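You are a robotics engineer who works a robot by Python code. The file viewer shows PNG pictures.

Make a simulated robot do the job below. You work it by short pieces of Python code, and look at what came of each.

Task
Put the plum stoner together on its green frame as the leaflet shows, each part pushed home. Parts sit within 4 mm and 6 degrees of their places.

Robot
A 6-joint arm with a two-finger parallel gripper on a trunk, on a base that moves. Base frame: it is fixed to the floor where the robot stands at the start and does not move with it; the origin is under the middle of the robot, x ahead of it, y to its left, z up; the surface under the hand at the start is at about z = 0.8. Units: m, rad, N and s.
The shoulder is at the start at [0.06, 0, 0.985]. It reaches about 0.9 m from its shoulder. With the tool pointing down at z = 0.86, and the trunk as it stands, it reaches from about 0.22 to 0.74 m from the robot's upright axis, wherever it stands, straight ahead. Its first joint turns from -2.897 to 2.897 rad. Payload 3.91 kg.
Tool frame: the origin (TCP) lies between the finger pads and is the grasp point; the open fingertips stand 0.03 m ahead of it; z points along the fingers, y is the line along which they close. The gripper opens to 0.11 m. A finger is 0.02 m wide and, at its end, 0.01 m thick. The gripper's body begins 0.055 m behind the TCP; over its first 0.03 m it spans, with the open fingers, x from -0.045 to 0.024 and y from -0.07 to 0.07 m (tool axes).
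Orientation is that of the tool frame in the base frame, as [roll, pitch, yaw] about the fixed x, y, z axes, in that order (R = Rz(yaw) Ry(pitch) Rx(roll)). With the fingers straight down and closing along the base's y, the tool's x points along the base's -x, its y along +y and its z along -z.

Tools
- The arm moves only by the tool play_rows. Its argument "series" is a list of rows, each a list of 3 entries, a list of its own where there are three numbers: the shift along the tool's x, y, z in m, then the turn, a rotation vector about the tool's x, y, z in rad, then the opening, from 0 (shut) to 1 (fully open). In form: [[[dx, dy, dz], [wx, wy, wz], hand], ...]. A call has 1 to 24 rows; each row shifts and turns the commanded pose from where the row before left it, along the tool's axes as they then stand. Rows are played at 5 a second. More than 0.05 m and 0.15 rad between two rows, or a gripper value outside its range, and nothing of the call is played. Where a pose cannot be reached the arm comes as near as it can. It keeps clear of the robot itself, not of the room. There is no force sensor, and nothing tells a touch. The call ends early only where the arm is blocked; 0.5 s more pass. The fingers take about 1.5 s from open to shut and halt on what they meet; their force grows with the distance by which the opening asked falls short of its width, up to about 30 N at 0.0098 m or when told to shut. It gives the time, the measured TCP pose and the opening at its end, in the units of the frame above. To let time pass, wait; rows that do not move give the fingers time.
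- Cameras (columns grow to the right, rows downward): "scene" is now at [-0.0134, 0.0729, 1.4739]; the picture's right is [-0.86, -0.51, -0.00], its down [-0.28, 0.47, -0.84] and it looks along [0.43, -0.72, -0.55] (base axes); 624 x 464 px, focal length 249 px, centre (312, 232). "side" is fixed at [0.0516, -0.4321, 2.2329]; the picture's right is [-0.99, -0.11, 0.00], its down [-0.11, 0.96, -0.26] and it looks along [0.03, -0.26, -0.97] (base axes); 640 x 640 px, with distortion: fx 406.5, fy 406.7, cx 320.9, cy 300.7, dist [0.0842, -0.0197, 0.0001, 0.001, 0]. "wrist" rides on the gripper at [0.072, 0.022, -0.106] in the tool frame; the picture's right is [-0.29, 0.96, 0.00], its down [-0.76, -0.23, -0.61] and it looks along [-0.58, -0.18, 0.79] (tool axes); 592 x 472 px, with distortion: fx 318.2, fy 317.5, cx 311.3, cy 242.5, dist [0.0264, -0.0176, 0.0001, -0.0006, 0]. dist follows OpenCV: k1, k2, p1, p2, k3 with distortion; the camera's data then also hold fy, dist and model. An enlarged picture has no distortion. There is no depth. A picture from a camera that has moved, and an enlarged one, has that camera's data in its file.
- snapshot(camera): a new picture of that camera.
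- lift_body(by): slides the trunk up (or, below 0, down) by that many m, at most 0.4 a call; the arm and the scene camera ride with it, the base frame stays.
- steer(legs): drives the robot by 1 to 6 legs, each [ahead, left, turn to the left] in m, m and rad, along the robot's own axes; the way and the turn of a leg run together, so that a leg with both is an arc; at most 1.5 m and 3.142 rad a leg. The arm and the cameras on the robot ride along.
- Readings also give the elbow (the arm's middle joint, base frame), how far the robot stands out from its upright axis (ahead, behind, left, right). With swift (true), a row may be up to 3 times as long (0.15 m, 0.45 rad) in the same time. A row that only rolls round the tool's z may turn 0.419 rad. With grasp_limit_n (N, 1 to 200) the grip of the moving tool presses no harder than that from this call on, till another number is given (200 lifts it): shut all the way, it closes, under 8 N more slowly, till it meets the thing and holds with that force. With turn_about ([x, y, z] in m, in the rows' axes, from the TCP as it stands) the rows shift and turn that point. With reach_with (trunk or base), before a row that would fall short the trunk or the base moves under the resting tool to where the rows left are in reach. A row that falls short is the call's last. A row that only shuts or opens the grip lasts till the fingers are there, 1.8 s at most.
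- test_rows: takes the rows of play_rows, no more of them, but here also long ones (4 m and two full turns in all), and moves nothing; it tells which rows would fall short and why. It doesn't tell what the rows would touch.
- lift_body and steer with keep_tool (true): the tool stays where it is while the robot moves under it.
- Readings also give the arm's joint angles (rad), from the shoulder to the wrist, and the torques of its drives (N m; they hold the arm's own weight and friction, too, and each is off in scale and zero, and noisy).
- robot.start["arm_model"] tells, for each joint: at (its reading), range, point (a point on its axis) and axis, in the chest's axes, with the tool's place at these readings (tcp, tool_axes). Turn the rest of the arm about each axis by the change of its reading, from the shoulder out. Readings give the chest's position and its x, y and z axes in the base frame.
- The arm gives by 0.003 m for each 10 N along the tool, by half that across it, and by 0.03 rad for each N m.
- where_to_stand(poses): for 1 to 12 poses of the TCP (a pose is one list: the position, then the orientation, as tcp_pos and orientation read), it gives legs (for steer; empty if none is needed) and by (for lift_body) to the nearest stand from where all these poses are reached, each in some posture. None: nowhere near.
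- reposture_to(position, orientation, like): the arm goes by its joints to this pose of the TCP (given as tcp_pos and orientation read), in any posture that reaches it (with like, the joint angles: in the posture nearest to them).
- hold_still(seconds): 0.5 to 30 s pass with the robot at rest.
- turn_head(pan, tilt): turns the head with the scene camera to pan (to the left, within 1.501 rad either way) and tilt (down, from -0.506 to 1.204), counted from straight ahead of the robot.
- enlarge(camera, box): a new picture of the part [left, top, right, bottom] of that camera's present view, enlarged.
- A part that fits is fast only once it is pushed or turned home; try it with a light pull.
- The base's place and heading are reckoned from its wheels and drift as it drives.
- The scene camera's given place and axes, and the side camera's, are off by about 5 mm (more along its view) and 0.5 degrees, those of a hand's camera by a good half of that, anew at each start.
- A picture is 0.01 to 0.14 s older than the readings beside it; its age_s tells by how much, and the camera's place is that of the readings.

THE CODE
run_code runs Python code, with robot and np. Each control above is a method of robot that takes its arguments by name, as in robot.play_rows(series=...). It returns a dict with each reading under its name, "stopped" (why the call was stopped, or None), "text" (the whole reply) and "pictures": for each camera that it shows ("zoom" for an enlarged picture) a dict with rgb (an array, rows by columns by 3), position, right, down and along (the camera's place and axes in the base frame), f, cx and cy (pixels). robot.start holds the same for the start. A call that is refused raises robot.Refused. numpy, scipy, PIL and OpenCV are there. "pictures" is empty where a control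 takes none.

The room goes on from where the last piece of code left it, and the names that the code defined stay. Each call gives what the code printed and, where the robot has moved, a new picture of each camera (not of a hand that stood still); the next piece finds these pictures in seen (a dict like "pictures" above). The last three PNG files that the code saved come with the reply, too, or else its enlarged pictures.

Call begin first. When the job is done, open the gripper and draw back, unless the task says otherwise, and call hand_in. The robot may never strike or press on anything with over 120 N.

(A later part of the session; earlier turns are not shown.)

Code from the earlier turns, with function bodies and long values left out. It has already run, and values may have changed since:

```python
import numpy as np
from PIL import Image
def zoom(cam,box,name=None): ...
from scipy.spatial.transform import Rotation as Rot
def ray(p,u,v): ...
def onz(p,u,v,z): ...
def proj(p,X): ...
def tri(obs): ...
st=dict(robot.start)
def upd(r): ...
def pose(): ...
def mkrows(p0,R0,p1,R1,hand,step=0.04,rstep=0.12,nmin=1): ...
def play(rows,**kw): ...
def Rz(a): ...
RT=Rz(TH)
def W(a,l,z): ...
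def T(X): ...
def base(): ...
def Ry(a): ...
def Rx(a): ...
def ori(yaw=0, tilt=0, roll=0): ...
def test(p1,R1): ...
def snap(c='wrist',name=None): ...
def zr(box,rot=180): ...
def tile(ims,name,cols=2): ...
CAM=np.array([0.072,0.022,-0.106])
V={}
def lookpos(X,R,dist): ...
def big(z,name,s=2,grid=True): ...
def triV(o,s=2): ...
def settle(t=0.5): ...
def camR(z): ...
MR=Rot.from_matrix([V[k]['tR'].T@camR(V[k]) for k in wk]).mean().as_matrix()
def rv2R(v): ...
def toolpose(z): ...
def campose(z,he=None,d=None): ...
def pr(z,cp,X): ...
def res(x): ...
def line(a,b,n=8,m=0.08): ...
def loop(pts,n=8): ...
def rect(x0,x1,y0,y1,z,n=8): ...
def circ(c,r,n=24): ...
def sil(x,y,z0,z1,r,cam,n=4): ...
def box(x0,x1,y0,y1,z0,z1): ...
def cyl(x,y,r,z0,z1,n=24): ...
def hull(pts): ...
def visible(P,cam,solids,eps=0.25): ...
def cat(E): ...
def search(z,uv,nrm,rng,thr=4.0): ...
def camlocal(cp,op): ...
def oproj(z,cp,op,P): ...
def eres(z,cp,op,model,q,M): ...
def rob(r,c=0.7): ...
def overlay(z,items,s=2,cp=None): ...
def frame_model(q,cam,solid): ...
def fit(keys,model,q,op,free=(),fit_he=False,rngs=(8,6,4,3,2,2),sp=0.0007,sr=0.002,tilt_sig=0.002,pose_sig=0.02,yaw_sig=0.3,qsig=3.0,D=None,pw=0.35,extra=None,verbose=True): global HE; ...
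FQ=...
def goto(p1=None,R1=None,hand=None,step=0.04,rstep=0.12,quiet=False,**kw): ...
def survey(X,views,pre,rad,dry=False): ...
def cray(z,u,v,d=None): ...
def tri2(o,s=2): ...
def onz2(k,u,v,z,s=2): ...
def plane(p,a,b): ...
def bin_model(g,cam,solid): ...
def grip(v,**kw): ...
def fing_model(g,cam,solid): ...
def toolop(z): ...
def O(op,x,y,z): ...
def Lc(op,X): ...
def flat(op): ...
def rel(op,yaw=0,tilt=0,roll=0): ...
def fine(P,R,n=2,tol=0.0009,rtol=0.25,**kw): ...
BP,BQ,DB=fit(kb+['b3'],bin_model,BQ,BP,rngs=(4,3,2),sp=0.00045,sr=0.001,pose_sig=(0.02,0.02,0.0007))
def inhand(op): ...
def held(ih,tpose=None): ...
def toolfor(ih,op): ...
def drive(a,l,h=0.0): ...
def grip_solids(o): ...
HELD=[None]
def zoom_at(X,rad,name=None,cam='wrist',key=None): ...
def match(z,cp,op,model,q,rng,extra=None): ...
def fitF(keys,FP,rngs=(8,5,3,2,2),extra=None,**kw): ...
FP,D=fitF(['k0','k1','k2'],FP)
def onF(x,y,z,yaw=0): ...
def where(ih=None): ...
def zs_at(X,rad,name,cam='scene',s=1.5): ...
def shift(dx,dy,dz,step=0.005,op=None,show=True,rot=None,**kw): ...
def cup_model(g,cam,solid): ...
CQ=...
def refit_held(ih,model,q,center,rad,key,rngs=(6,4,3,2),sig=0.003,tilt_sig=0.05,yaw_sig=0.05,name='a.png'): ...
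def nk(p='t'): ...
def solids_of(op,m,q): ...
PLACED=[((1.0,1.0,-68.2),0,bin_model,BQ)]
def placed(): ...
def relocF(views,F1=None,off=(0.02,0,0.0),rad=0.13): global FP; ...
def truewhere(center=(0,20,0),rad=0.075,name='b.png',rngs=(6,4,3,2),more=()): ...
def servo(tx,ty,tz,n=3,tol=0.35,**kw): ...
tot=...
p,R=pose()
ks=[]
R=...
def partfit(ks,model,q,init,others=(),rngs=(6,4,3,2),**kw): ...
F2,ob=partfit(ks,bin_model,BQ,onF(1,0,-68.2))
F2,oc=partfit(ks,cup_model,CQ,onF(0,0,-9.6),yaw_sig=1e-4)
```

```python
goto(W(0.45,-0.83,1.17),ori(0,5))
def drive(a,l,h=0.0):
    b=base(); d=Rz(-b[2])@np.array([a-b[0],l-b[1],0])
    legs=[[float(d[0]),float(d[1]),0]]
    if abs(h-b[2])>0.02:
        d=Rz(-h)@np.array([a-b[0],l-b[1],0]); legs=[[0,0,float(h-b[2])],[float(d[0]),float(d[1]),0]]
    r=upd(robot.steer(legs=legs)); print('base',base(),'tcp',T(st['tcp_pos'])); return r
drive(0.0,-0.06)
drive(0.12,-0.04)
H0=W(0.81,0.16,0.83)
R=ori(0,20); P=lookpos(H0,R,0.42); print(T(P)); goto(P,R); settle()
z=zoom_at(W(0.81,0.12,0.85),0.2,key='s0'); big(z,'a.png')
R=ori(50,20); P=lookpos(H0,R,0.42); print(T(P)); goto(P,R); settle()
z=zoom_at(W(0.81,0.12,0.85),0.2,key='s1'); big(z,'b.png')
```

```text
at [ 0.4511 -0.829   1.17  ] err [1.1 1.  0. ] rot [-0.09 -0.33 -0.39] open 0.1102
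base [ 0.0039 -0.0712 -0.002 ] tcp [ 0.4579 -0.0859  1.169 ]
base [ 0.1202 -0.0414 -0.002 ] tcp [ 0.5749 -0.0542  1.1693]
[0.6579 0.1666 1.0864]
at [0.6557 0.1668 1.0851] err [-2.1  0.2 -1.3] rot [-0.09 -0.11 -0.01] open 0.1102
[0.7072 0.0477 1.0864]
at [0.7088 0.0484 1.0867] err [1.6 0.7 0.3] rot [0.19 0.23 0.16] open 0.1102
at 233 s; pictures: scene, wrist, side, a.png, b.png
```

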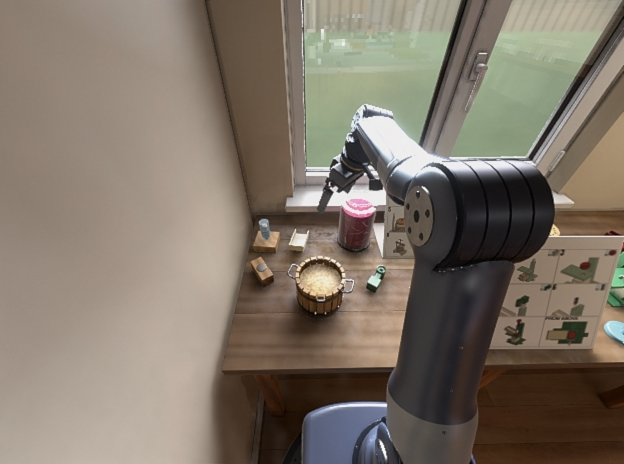

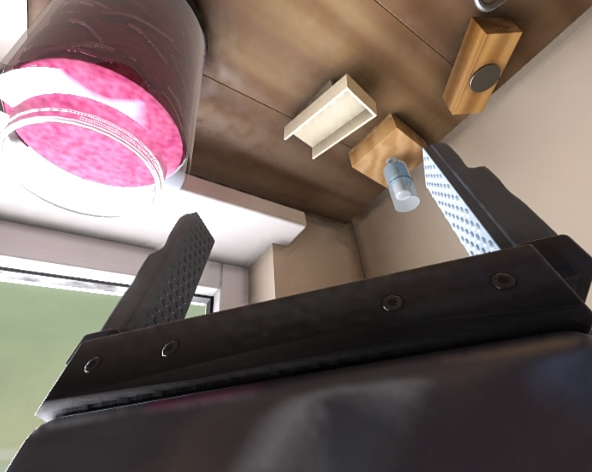

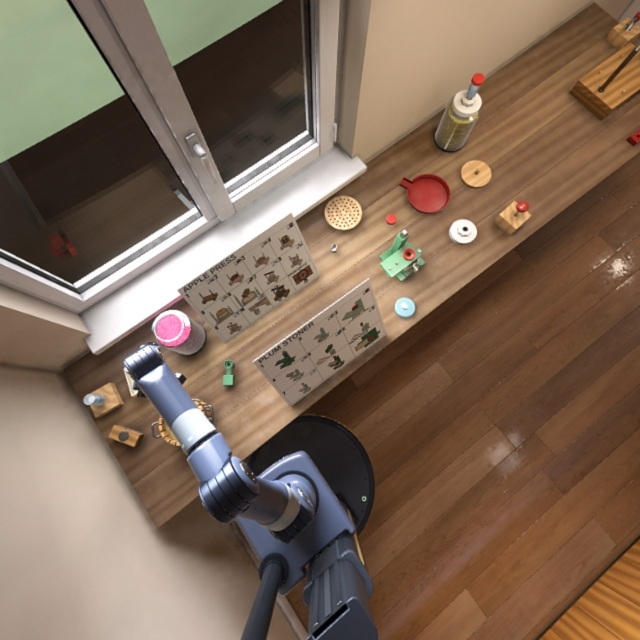

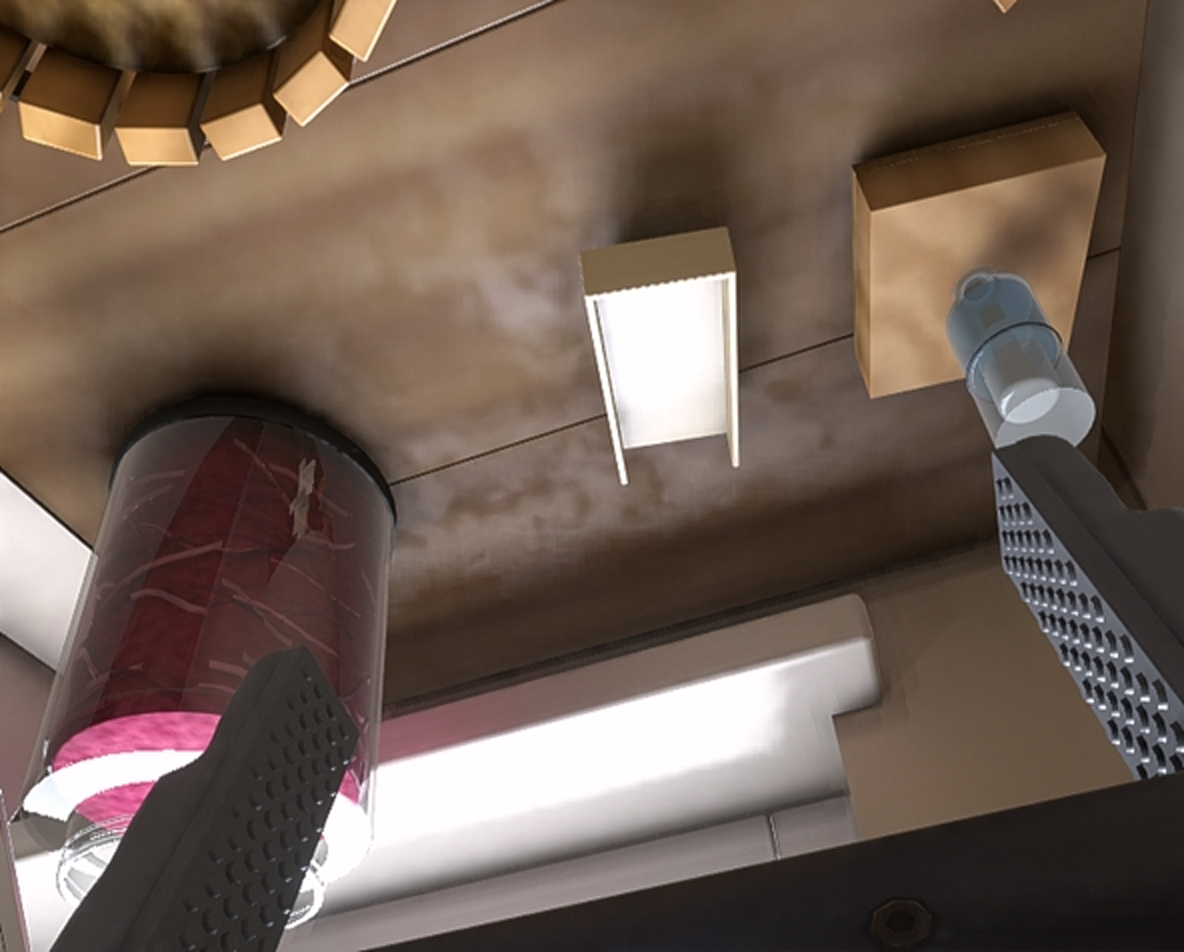

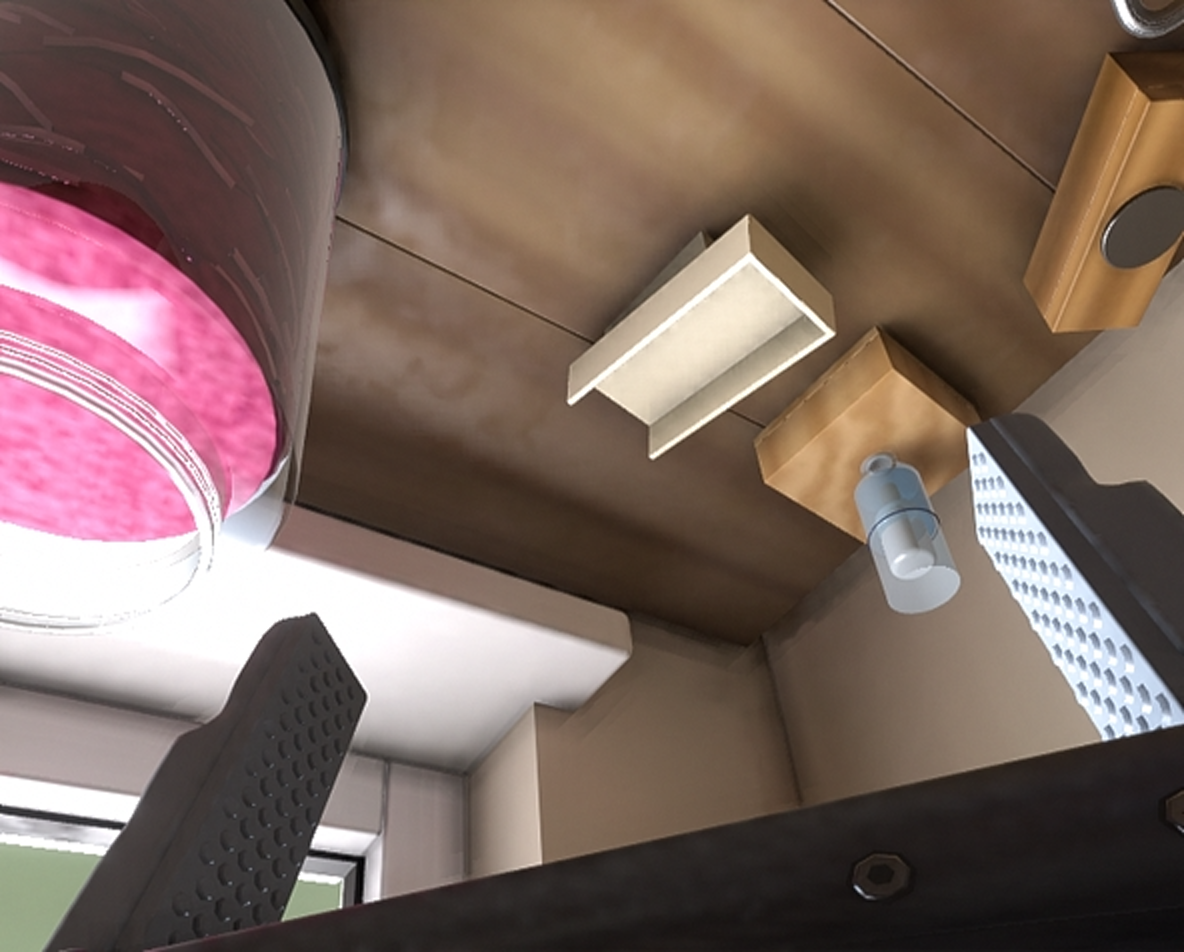

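```python
for n,o in dict(cR={'s0':(585,296),'s1':(750,254)},cL={'s0':(736,272),'s1':(835,335)},oR={'s0':(624,485),'s1':(569,405)},oL={'s0':(738,466),'s1':(652,459)},
  cRb={'s0':(580,251),'s1':(748,214)},cLb={'s0':(727,227),'s1':(832,296)},air={'s0':(1045,422),'s1':(922,587)},blk={'s0':(871,210),'s1':(892,370)},blk2={'s0':(871,398),'s1':(766,483)},sill={'s0':(872,645),'s1':(631,650)}).items():
    X,e=tri2(o);print(n,T(X),e)
sc2=seen['scene'];sd2=seen['side']
print('jar top',T(tri([(sc2,359,206),(sd2,170,327)])[0]),'jar base',T(onz2('s0',255,398,0.8)),T(onz2('s0',398,515,0.8)),T(onz2('s0',110,480,0.8)))
print('basket top',T(tri([(sc2,321,276),(sd2,182,421)])[0]))
```

```text
cR [0.7375 0.1448 0.8534] [0.0785 0.0785]
cL [0.7464 0.1956 0.8533] [0.2231 0.2231]
oR [0.8366 0.1287 0.8367] [0.1403 0.1403]
oL [0.8452 0.1781 0.8357] [0.3053 0.3053]
cRb [0.7339 0.1455 0.8322] [0.2055 0.2055]
cLb [0.7423 0.1963 0.8326] [0.3861 0.3861]
air [0.7984 0.2827 0.9085] [0.0052 0.0052]
blk [0.7549 0.2458 0.8309] [0.2488 0.2488]
blk2 [0.8326 0.2379 0.8329] [0.1856 0.1856]
sill [0.9306 0.217  0.8799] [3.8898 3.8898]
jar top [ 0.8472 -0.0477  0.9335] jar base [ 0.7667 -0.0098  0.8   ] [0.8473 0.0131 0.8   ] [ 0.7818 -0.0944  0.8   ]
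basket top [0.5889 0.092  0.8782]
at 233 s; pictures: none, as the robot has not moved
```

```python
H0=W(0.79,0.162,0.825)
vh=[(80,30,0,0.44),(30,35,0,0.38),(-10,42,0,0.34),(-45,12,0,0.33)]
survey(H0,vh,'s',0.07,dry=True)
```

```text
0 [ 0.7459 -0.0426  1.0645] [ 0.7042 -0.1523  1.1203]
1 [0.6308 0.0745 1.0091] [0.5161 0.0337 1.0547]
2 [0.6245 0.1923 0.9655] [0.5058 0.2356 0.9961]
3 [0.7404 0.2122 1.0221] [0.6906 0.2931 1.1109]
at 233 s; pictures: none, as the robot has not moved
```

```python
def jar_model(g,cam,solid): return [circ((0,0,0),63,60),circ((0,0,g['h']),g['r'],60)],[]
JP=(W(0.82,-0.044,0.8),RT)
for u,v in[(70,632),(213,545)]:
    o,d=cray(V['s1'],u/2,v/2)
    print([ (zz,round(np.linalg.norm((o+d*(zz-o[2])/d[2]-JP[0])[:2]),3)) for zz in(0.94,0.95,0.96,0.97,0.98,0.99,1.0,1.02)])
```

```text
[(0.94, np.float64(0.121)), (0.95, np.float64(0.107)), (0.96, np.float64(0.093)), (0.97, np.float64(0.079)), (0.98, np.float64(0.066)), (0.99, np.float64(0.053)), (1.0, np.float64(0.04)), (1.02, np.float64(0.023))]
[(0.94, np.float64(0.074)), (0.95, np.float64(0.066)), (0.96, np.float64(0.058)), (0.97, np.float64(0.052)), (0.98, np.float64(0.048)), (0.99, np.float64(0.046)), (1.0, np.float64(0.047)), (1.02, np.float64(0.057))]
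at 233 s; pictures: none, as the robot has not moved
```

```python
vh=[(80,30,0,0.46),(25,35,0,0.39),(-10,40,0,0.35),(-45,12,0,0.33)]
ks=survey(H0,vh,'u',0.06)
tile([Image.fromarray(V[k]['rgb']).resize((888,714),Image.BICUBIC) for k in ks],'a.png')
```

```text
at [ 0.7419 -0.0578  1.0775] err [-0.1 -1.  -0.5] rot [-0.27 -0.03 -0.03] open 0.1102
at [0.6153 0.0873 1.0153] err [-1.   1.3  0.1] rot [ 0.1  -0.03 -0.17] open 0.1102
at [0.6208 0.1955 0.9755] err [-0.5  1.9 -1.1] rot [ 0.12 -0.25 -0.16] open 0.1102
at [0.7423 0.211  1.022 ] err [ 1.9 -1.1 -0.1] rot [-0.04  0.48  0.2 ] open 0.1102
at 242 s; pictures: scene, wrist, side, a.png
```

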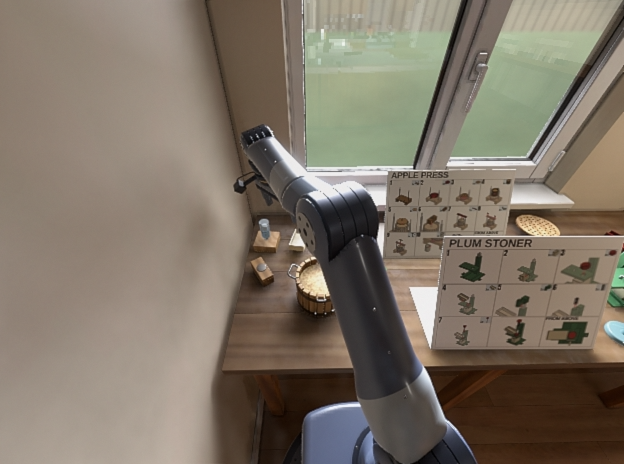

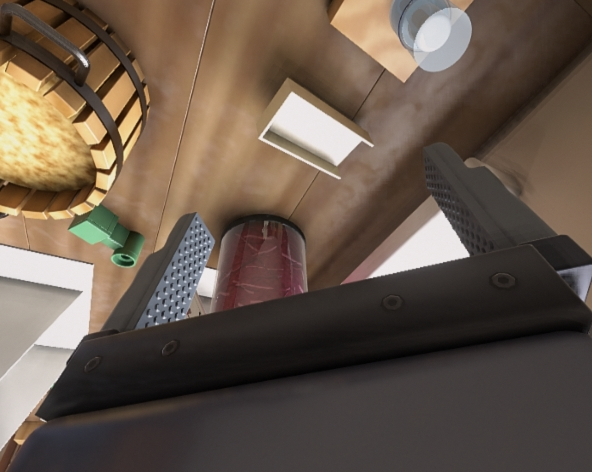

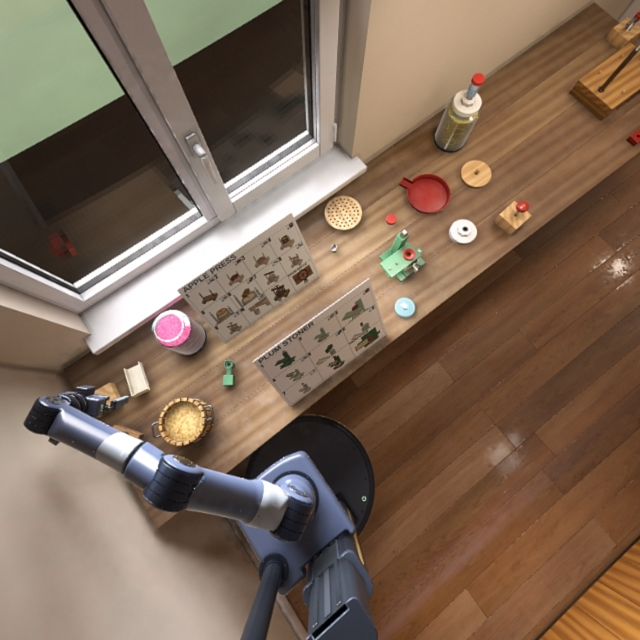

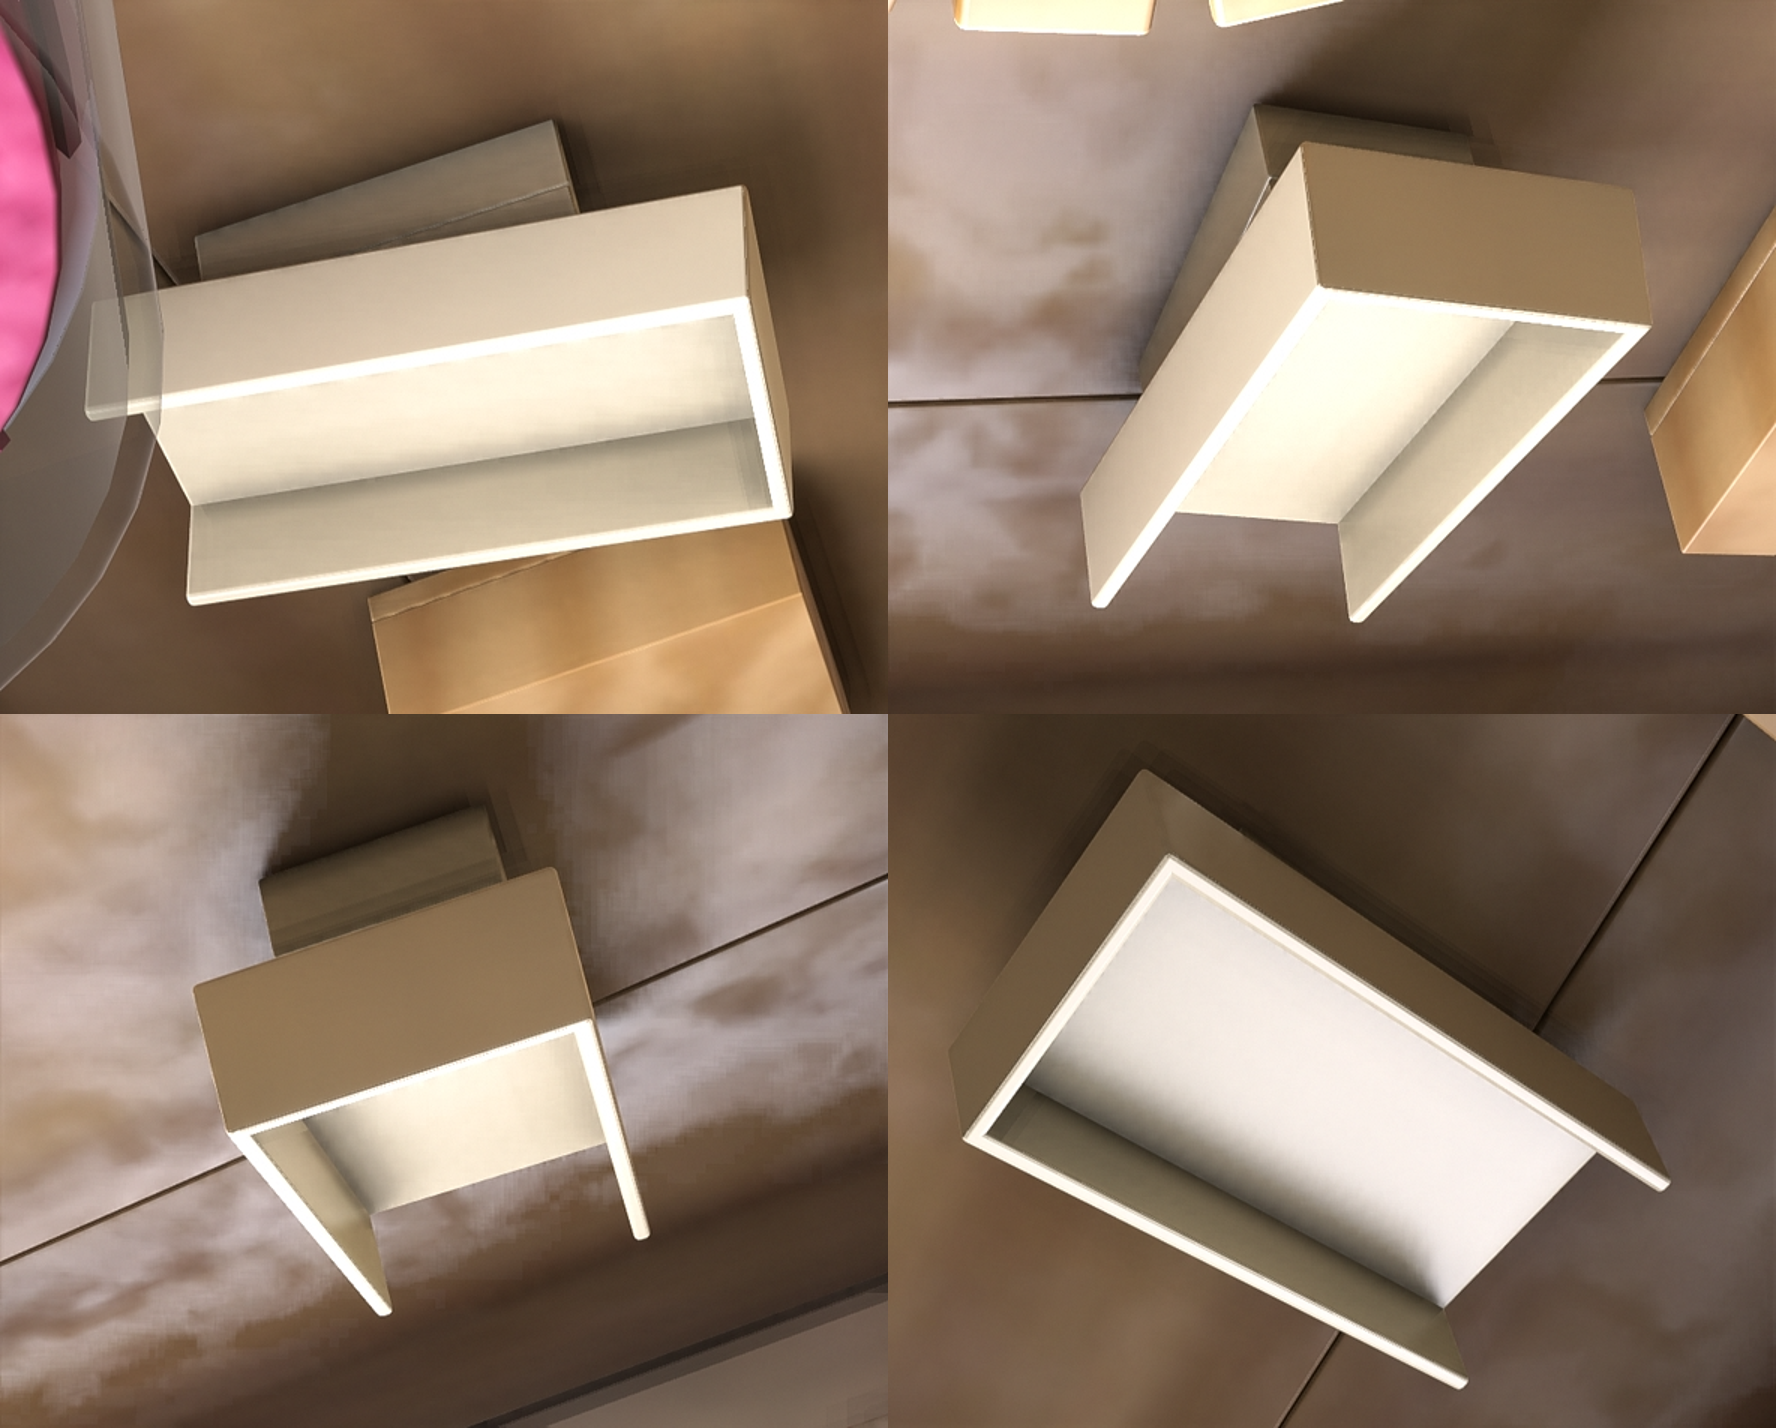

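```python
a=onz2('u0',553,120,0.8,1.5);b=onz2('u0',195,238,0.8,1.5);c=onz2('u2',260,883-714,0.8,1.5);d=onz2('u2',485,808-714,0.8,1.5)
print(T(a),T(b),T(c),T(d))
cen=(b+d)/2; HP=(cen,RT@Rz(np.radians(-9.6))); print(Lc(HP,a),Lc(HP,b),Lc(HP,d),Lc(HP,W(0.742,0.170,0.8534)))
x0=Lc(HP,W(0.742,0.170,0.8534))[0]
HQ=dict(fl=abs(Lc(HP,b)[0]),fw=abs(Lc(HP,b)[1]),x0=x0,z0=53.3,sl=10.0,Lt=102.0,hw=21.5,w=25.7,t=2.5,tb=2.5)
def chute_model(g,cam,solid):
    s=np.radians(g['sl']);u=np.array([np.cos(s),0,-np.sin(s)]);n=np.array([np.sin(s),0,np.cos(s)]);o=np.array([g['x0'],0,g['z0']]);Y=np.array([0,1.,0])
    def P(a,y,h): return o+a*u+y*Y+h*n
    L,w,t,hw=g['Lt'],g['w'],g['t'],g['hw'];E=[]
    for k in(-1,1):
        E+=[line(P(0,k*w,0),P(L,k*w,0),16),line(P(t,k*(w-t),0),P(L,k*(w-t),0),14),line(P(0,k*w,-hw),P(L,k*w,-hw),14),line(P(0,k*w,0),P(0,k*w,-hw),6),line(P(L,k*w,0),P(L,k*w,-hw),5),line(P(L,k*(w-t),0),P(L,k*(w-t),-hw+g['tb']),5)]
        E+=[line((-g['fl'],k*g['fw'],0),(g['fl'],k*g['fw'],0),12),line((k*g['fl'],-g['fw'],0),(k*g['fl'],g['fw'],0),10)]
        for j in(-1,1): E+=[line((j*g['fl'],k*g['fw'],0),(j*g['fl'],k*g['fw'],14),5)]
    E+=[line(P(0,-w,0),P(0,w,0),12),line(P(t,-w+t,0),P(t,w-t,0),10),line(P(0,-w,-hw),P(0,w,-hw),12),line(P(L,-w+t,-hw+g['tb']),P(L,w-t,-hw+g['tb']),10)]
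    So=[]
    if solid:
        def B(a0,a1,y0,y1,h0,h1): return hull([P(a,y,h) for a in(a0,a1) for y in(y0,y1) for h in(h0,h1)])
        So=[B(0,L,-w,w,-hw,-hw+g['tb']),B(0,t,-w,w,-hw,0),B(0,L,-w,-w+t,-hw,0),B(0,L,w-t,w,-hw,0),box(-g['fl'],g['fl'],-g['fw'],g['fw'],0,16)]
    return E,So
kh=['u0','u1','u2','u3']
HP,HQ,DH=fit(kh,chute_model,HQ,HP,free=list(HQ),rngs=(8,6,4,3,2,2),sp=0.00045,sr=0.001,pose_sig=(0.02,0.02,0.0004))
tile([overlay(V[k],[(HP,chute_model,HQ)],s=1.3,cp=campose(V[k],None,DH[k])) for k in kh],'a.png')
```

```text
[0.7589 0.1499 0.8   ] [0.8177 0.1399 0.8   ] [0.76   0.1506 0.8   ] [0.7664 0.1857 0.8   ]
[-30.5615 -18.2527   0.    ] [ 29.0893 -18.2917   0.    ] [-29.0893  18.2917   0.    ] [-50.5455  -1.2185  53.4   ]
n 626 med|r| 0.26 inl 0.77 pos [0.7917 0.1624 0.8001] +- [0.3322 0.3261 0.3023] rpy [ 0.0659 -0.0084 -9.7747] +- [0.102  0.0882 0.0643]
{'fl': (np.float64(30.03), np.float64(0.16)), 'fw': (np.float64(17.86), np.float64(0.11)), 'x0': (np.float64(-51.1), np.float64(0.2)), 'z0': (np.float64(53.01), np.float64(0.18)), 'sl': (np.float64(10.02), np.float64(0.15)), 'Lt': (np.float64(102.55), np.float64(0.19)), 'hw': (np.float64(21.45), np.float64(0.11)), 'w': (np.float64(25.8), np.float64(0.05)), 't': (np.float64(2.61), np.float64(0.06)), 'tb': (np.float64(2.53), np.float64(0.24))}
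at 242 s; pictures: a.png
```

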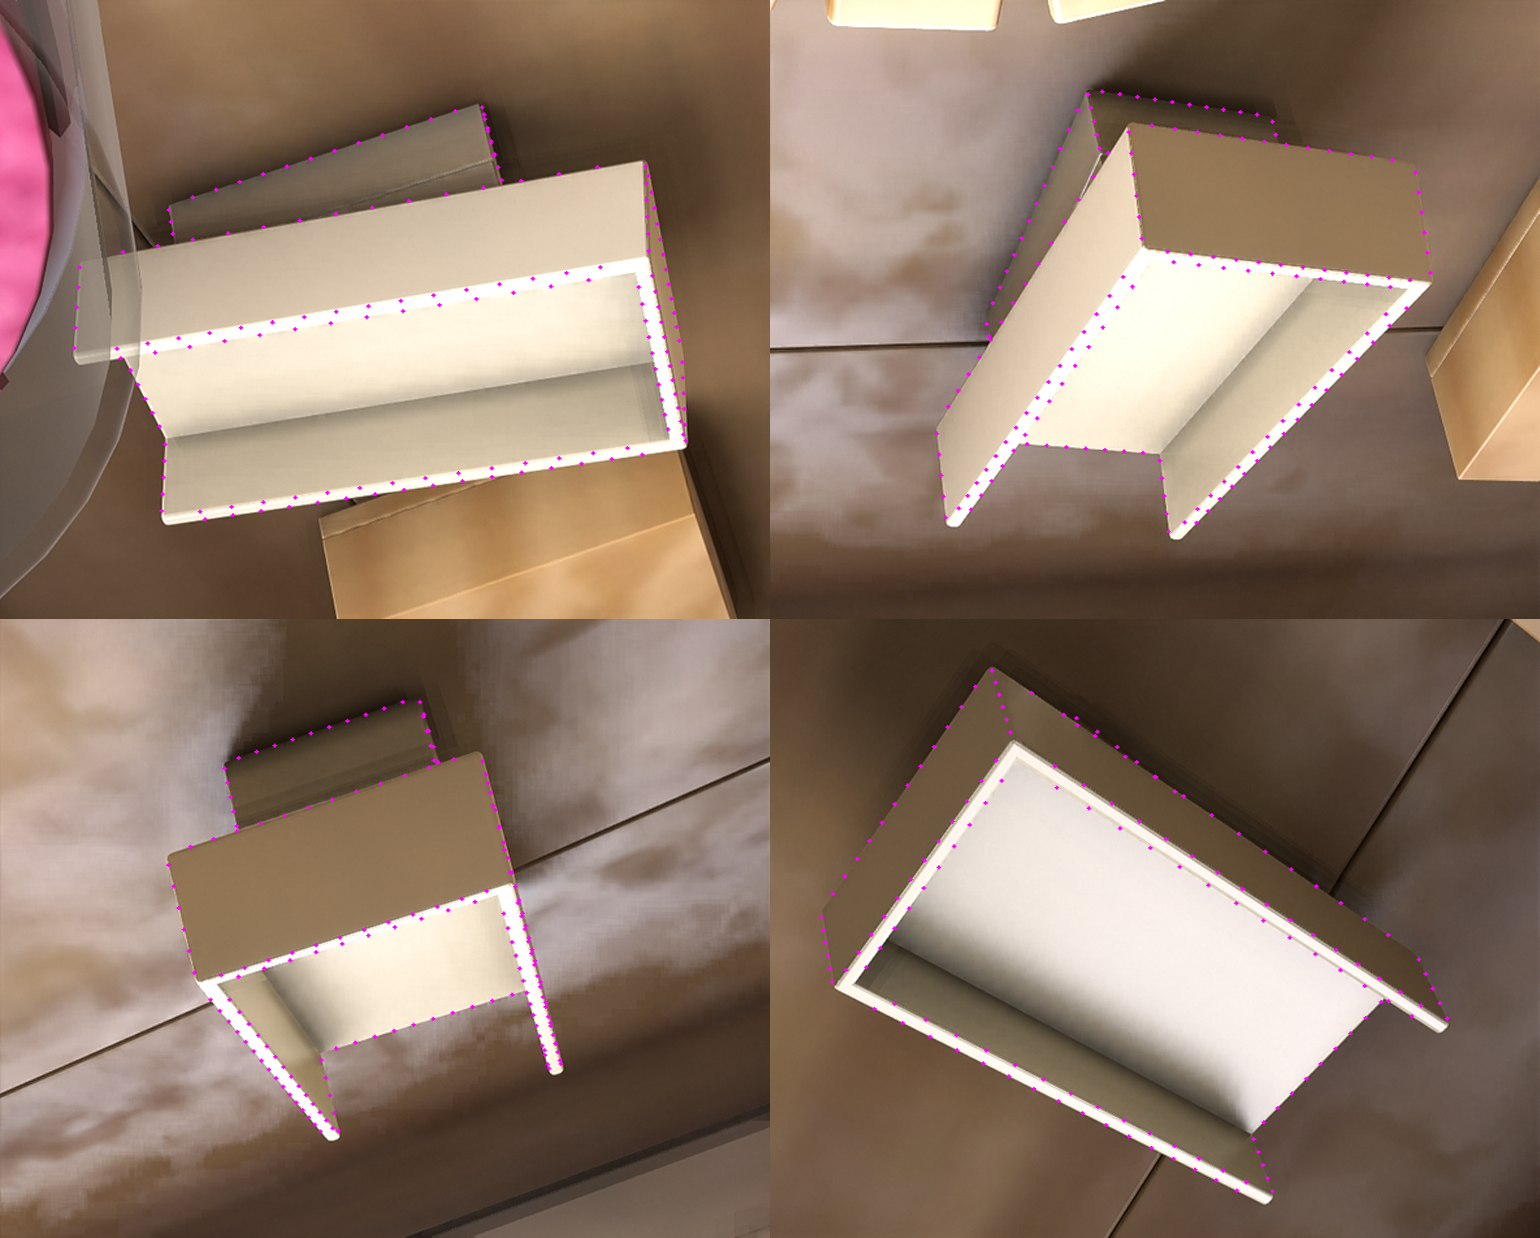

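```python
HP=flat(HP)
Rg=rel(HP,0,0); tip=O(HP,0,0,15); Pg=tip-Rg[:,2]*0.03
goto(Pg+[0,0,0.13],Rg,hand=0.68); goto(Pg+[0,0,0.05],Rg); fine(Pg+[0,0,0.045],Rg)
z=zoom_at(O(HP,0,0,30),0.06,key='u4')
HP,_,DH=fit(kh+['u4'],chute_model,HQ,HP,rngs=(4,3,2),sp=0.00045,sr=0.001,pose_sig=(0.02,0.02,0.0004)); HP=flat(HP); print(DH['u4']*1000)
Rg=rel(HP,0,0); tip=O(HP,0,0,15); Pg=tip-Rg[:,2]*0.03
goto(Pg,Rg,step=0.012); fine(Pg,Rg)
z=zoom_at(O(HP,-15,0,35),0.055,key='u5'); overlay(z,[(HP,chute_model,HQ)],s=1.5).save('a.png'); print(st['joint angles'])
```

```text
at [0.7898 0.1603 0.9751] err [-1.9 -2.   0. ] rot [-0.19 -0.2  -0.17] open 0.075
at [0.792  0.164  0.8964] err [0.3 1.7 1.3] rot [ 0.03 -0.01  0.  ] open 0.075
fine [0.7917 0.1626 0.8886] err [-0.   0.2 -1.5] [ 0.03 -0.01  0.  ]
n 746 med|r| 0.26 inl 0.78 pos [0.7916 0.1622 0.8001] +- [0.2472 0.2481 0.2196] rpy [ 0.0725  0.0037 -9.7796] +- [0.062  0.0682 0.0563]
[ 0.4396  0.1801  0.1122 -0.1388 -0.1452  0.0125]
at [0.7913 0.1614 0.8457] err [-0.4 -0.8  0.6] rot [ 0.03 -0.01  0.01] open 0.075
fine [0.7902 0.165  0.8458] err [-1.5  2.8  0.7] [ 0.03 -0.01  0.01]
[-0.323, 1.155, 0.0, 0.649, 0.002, 1.335, 0.492]
at 252 s; pictures: scene, wrist, side, a.png
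```

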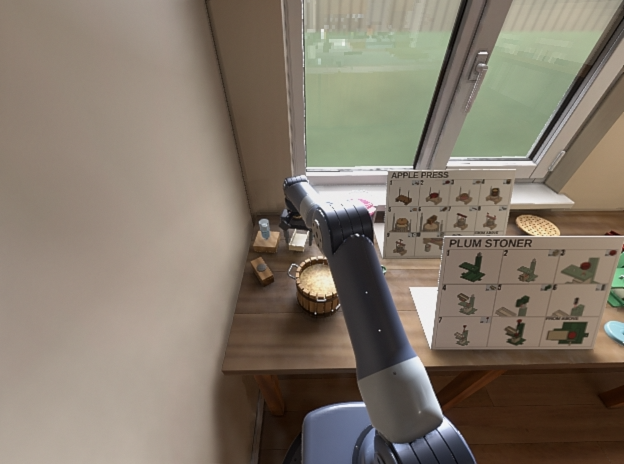

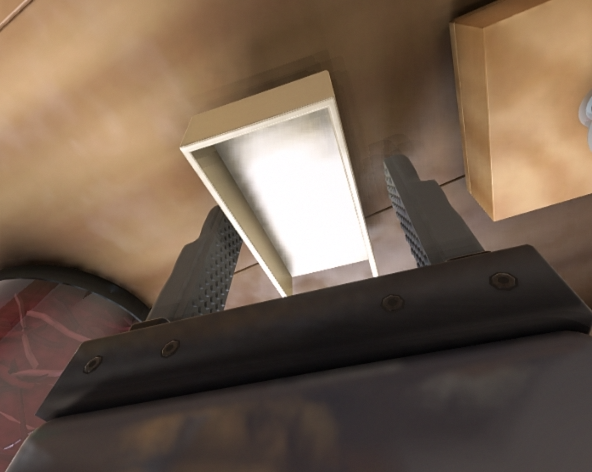

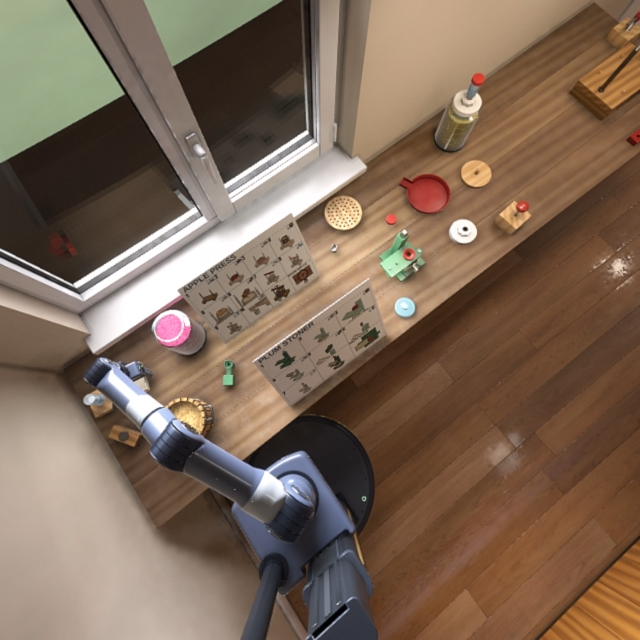

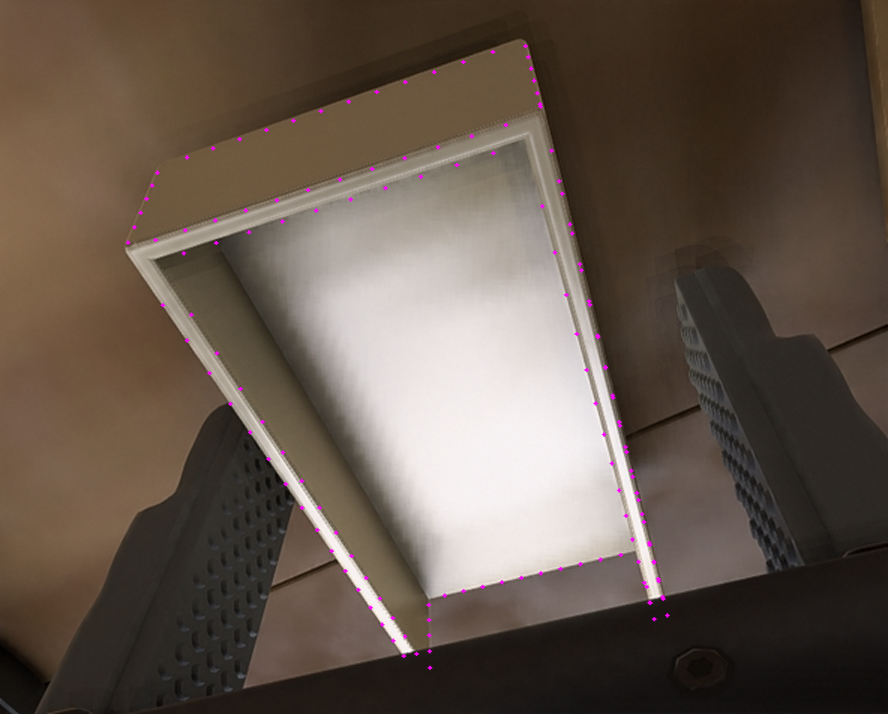

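```python
def fine(P,R,n=4,tol=0.0011,rtol=0.3,**kw):
    for i in range(n):
        settle(); p,Rc=pose(); rv=Rot.from_matrix(R@Rc.T).as_rotvec()
        if np.linalg.norm(p-P)<tol and np.degrees(np.linalg.norm(rv))<rtol: break
        goto(p+0.55*(P-p),rv2R(0.6*rv)@Rc,quiet=True,**kw)
    settle(); p,Rc=pose(); print('fine',T(p),'err',(T(p-P)*1000).round(1),np.degrees(T(Rot.from_matrix(Rc@R.T).as_rotvec())).round(2))
fine(Pg,Rg)
grip(0.0); settle()
IH=inhand(HP); print(IH[0]*1000); IH=(IH[0]*[1,0,1],IH[1]); HELD[0]=(IH,chute_model,HQ)
p,R=pose(); goto(p+[0,0,0.05],R,step=0.02); settle()
IH=refit_held(IH,chute_model,HQ,(-15,0,35),0.055,'u6',sig=0.001,tilt_sig=0.01,yaw_sig=0.01); HELD[0]=(IH,chute_model,HQ)
```

```text
fine [0.7921 0.1619 0.8446] err [ 0.4 -0.3 -0.5] [ 0.03 -0.01  0.01]
opening 0.0519
[ 0.1145  0.0854 44.7158]
at [0.7909 0.1616 0.8938] err [-0.8 -0.8 -1. ] rot [ 0.01  0.06 -0.11] open 0.0519
n 123 med|r| 0.44 inl 0.71 pos [0.7908 0.1608 0.8501] +- [0.2026 0.2307 0.2358] rpy [-0.0581 -0.0636 -9.9136] +- [0.2375 0.2797 0.1358]
in hand [ 0.3436 -0.0845 43.9548] was [ 0.1145  0.     44.7158] turn (part axes) [-0.0477 -0.1443 -0.0608]
at 259 s; pictures: scene, wrist, side, a.png
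```

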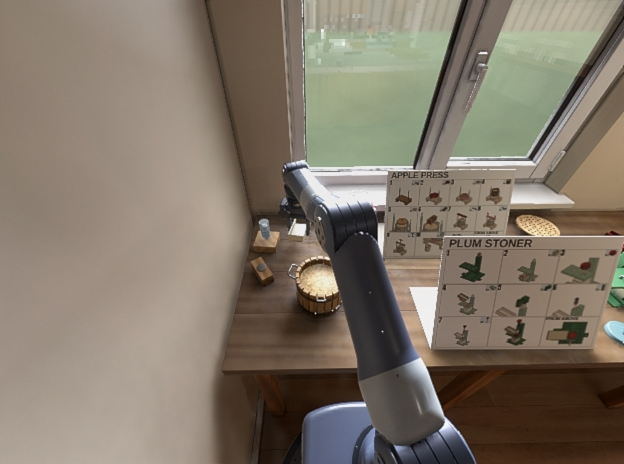

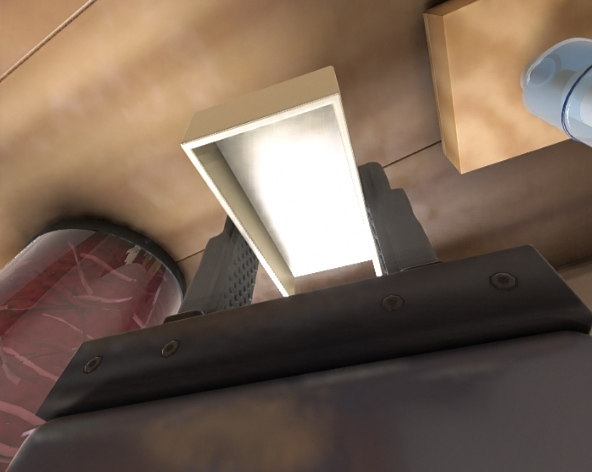

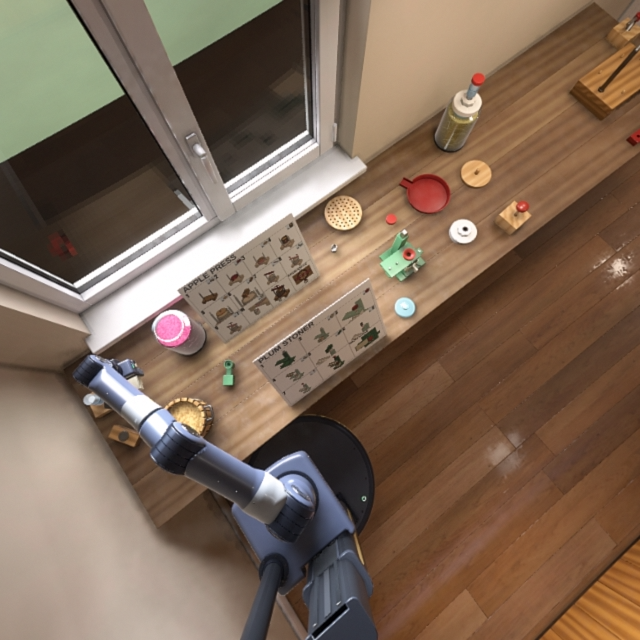

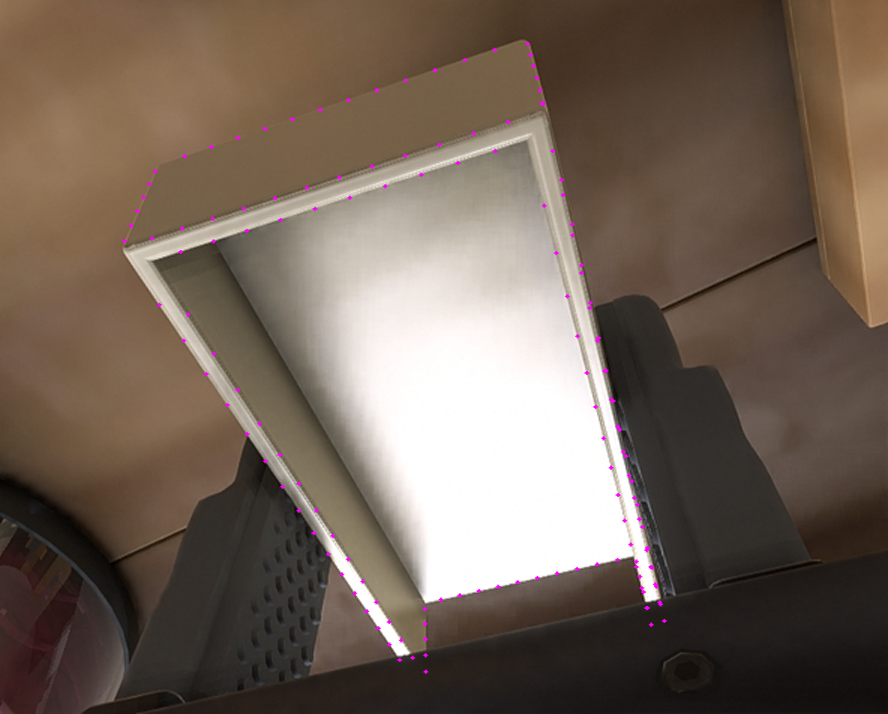

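```python
goto(W(0.76,0.155,1.0),ori(-9,3)); goto(W(0.62,0.12,1.10),ori(0,5)); goto(W(0.54,-0.02,1.19),ori(0,0))
drive(0.0,-0.10); drive(0.0,-0.83)
def lookpix(X,R,dist,u,v):
    d=MR@np.array([(u-311.3)/318.2,(v-242.5)/317.5,1]); d/=np.linalg.norm(d)
    return np.array(X)-R@(CAM+d*dist)
def relocF(views,pix=(320,130),F1=None,rad=0.13,dry=False):
    global FP
    F1=O(FP,10,22,0) if F1 is None else F1; ks=[]
    for yw,tl,d in views:
        R=ori(yw,tl); P=lookpix(F1,R,d,*pix)
        if dry: print(T(P),T(P+R@CAM)); continue
        goto(P,R,quiet=True); settle(); k=nk('k'); zoom_at(F1,rad,key=k); ks.append(k)
    if dry: return
    FP,D=fitF(ks,FP,rngs=(12,8,5,3,2,2),extra=placed())
    tile([overlay(V[k],[(FP,frame_model,FQ)],s=1,cp=campose(V[k],None,D[k])) for k in ks],'a.png',3)
    return ks
vv=[(0,10,0.38),(-45,5,0.36),(-90,0,0.36)]
relocF(vv,pix=(440,85),dry=True)
ks=relocF(vv,pix=(440,85))
```

```text
at [0.76   0.1559 1.0007] err [0.  0.9 0.7] rot [0.08 0.3  0.14] open 0.0519
at [0.6191 0.1202 1.0989] err [-0.9  0.2 -1.1] rot [ 0.15 -0.21 -0.08] open 0.0519
at [ 0.5413 -0.0213  1.1897] err [ 1.3 -1.3 -0.3] rot [-0.03  0.23  0.08] open 0.0519
base [-0.0027 -0.0949 -0.005 ] tcp [ 0.4197 -0.0782  1.1888]
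base [ 0.0054 -0.8385 -0.003 ] tcp [ 0.4199 -0.8196  1.189 ]
[ 0.5157 -0.9347  1.1112] [ 0.4264 -0.9127  1.2031]
[ 0.4718 -0.8618  1.0988] [ 0.4301 -0.789   1.1981]
[ 0.4687 -0.783   1.1019] [ 0.4907 -0.711   1.2079]
n 555 med|r| 0.29 inl 0.81 pos [ 0.5825 -0.8321  0.8762] +- [0.3078 0.3211 0.297 ] rpy [0.0189 0.012  0.9923] +- [0.049  0.049  0.0979]
at 276 s; pictures: scene, wrist, side, a.png
```

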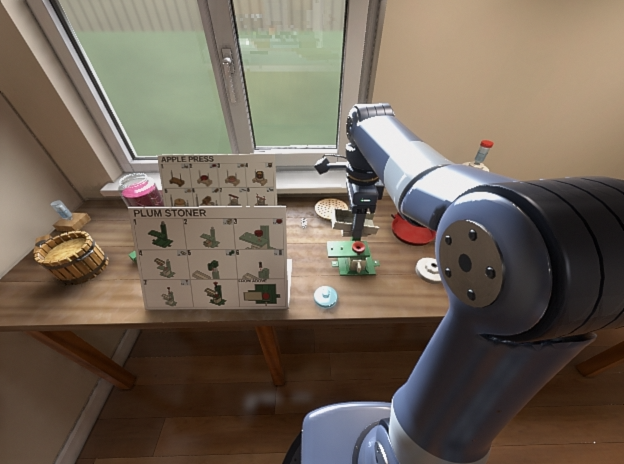

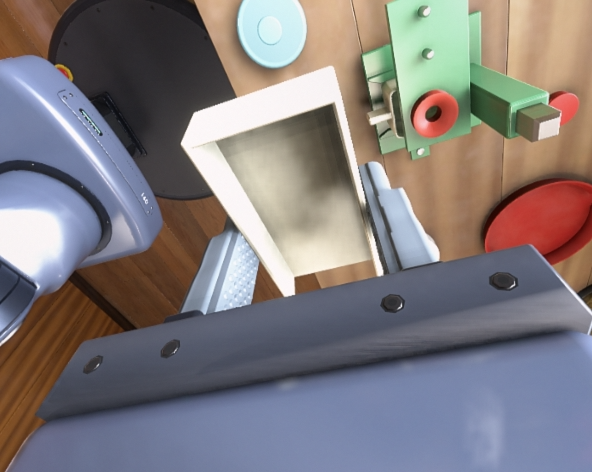

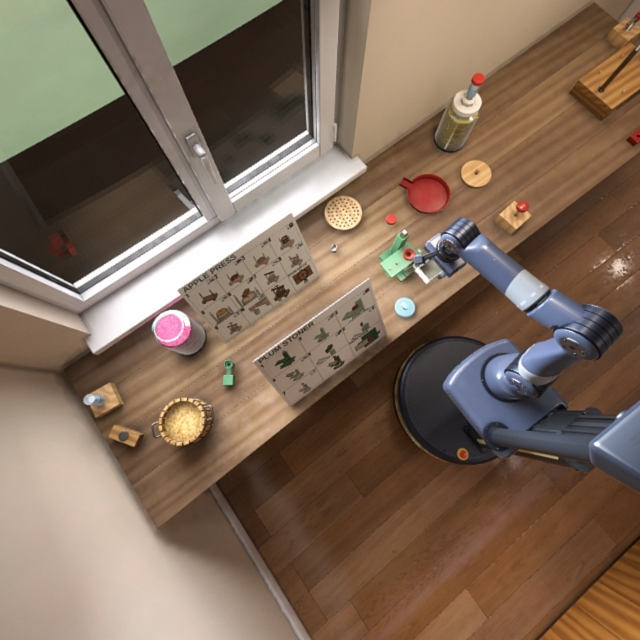

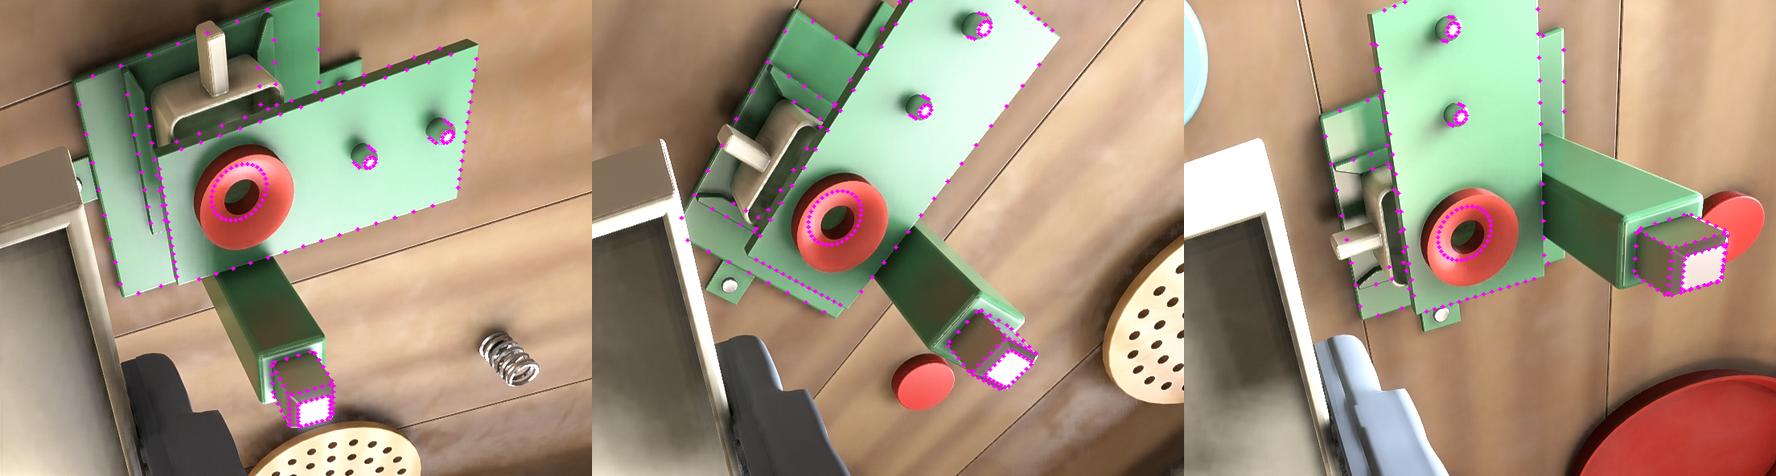

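```python
PY=(FQ['p1']+FQ['p2'])/2
P,R=toolfor(IH,onF(-20,PY+5,90,-90)); goto(P,R)
P,R=toolfor(IH,onF(0,PY,20,-90)); goto(P,R,step=0.02); fine(P,R); where(); truewhere(center=(0,55,0),rad=0.10); print(st['joint angles'])
zs_at(O(FP,0,50,10),0.10,'c.png');
```

```text
at [ 0.5639 -0.7596  1.012 ] err [ 2.4 -1.6  1.8] rot [ 0.03  0.05 -0.19] open 0.0519
at [ 0.5789 -0.7637  0.9404] err [-2.7 -1.   0.2] rot [ 0.03  0.05 -0.19] open 0.0519
fine [ 0.5822 -0.7633  0.9397] err [ 0.6 -0.7 -0.5] [ 0.09 -0.12 -0.3 ]
part in frame [ 0.65 69.13 19.52] [  0.12   0.09 -90.3 ]
seen: part in frame [ 0.41 69.57 19.18] [  0.2    0.15 -90.35]  corr [0.36 0.08 0.01]
[-0.143, 0.714, 0.0, 1.18, 0.003, 1.25, 1.696]
at 284 s; pictures: scene, wrist, side, b.png, c.png
```

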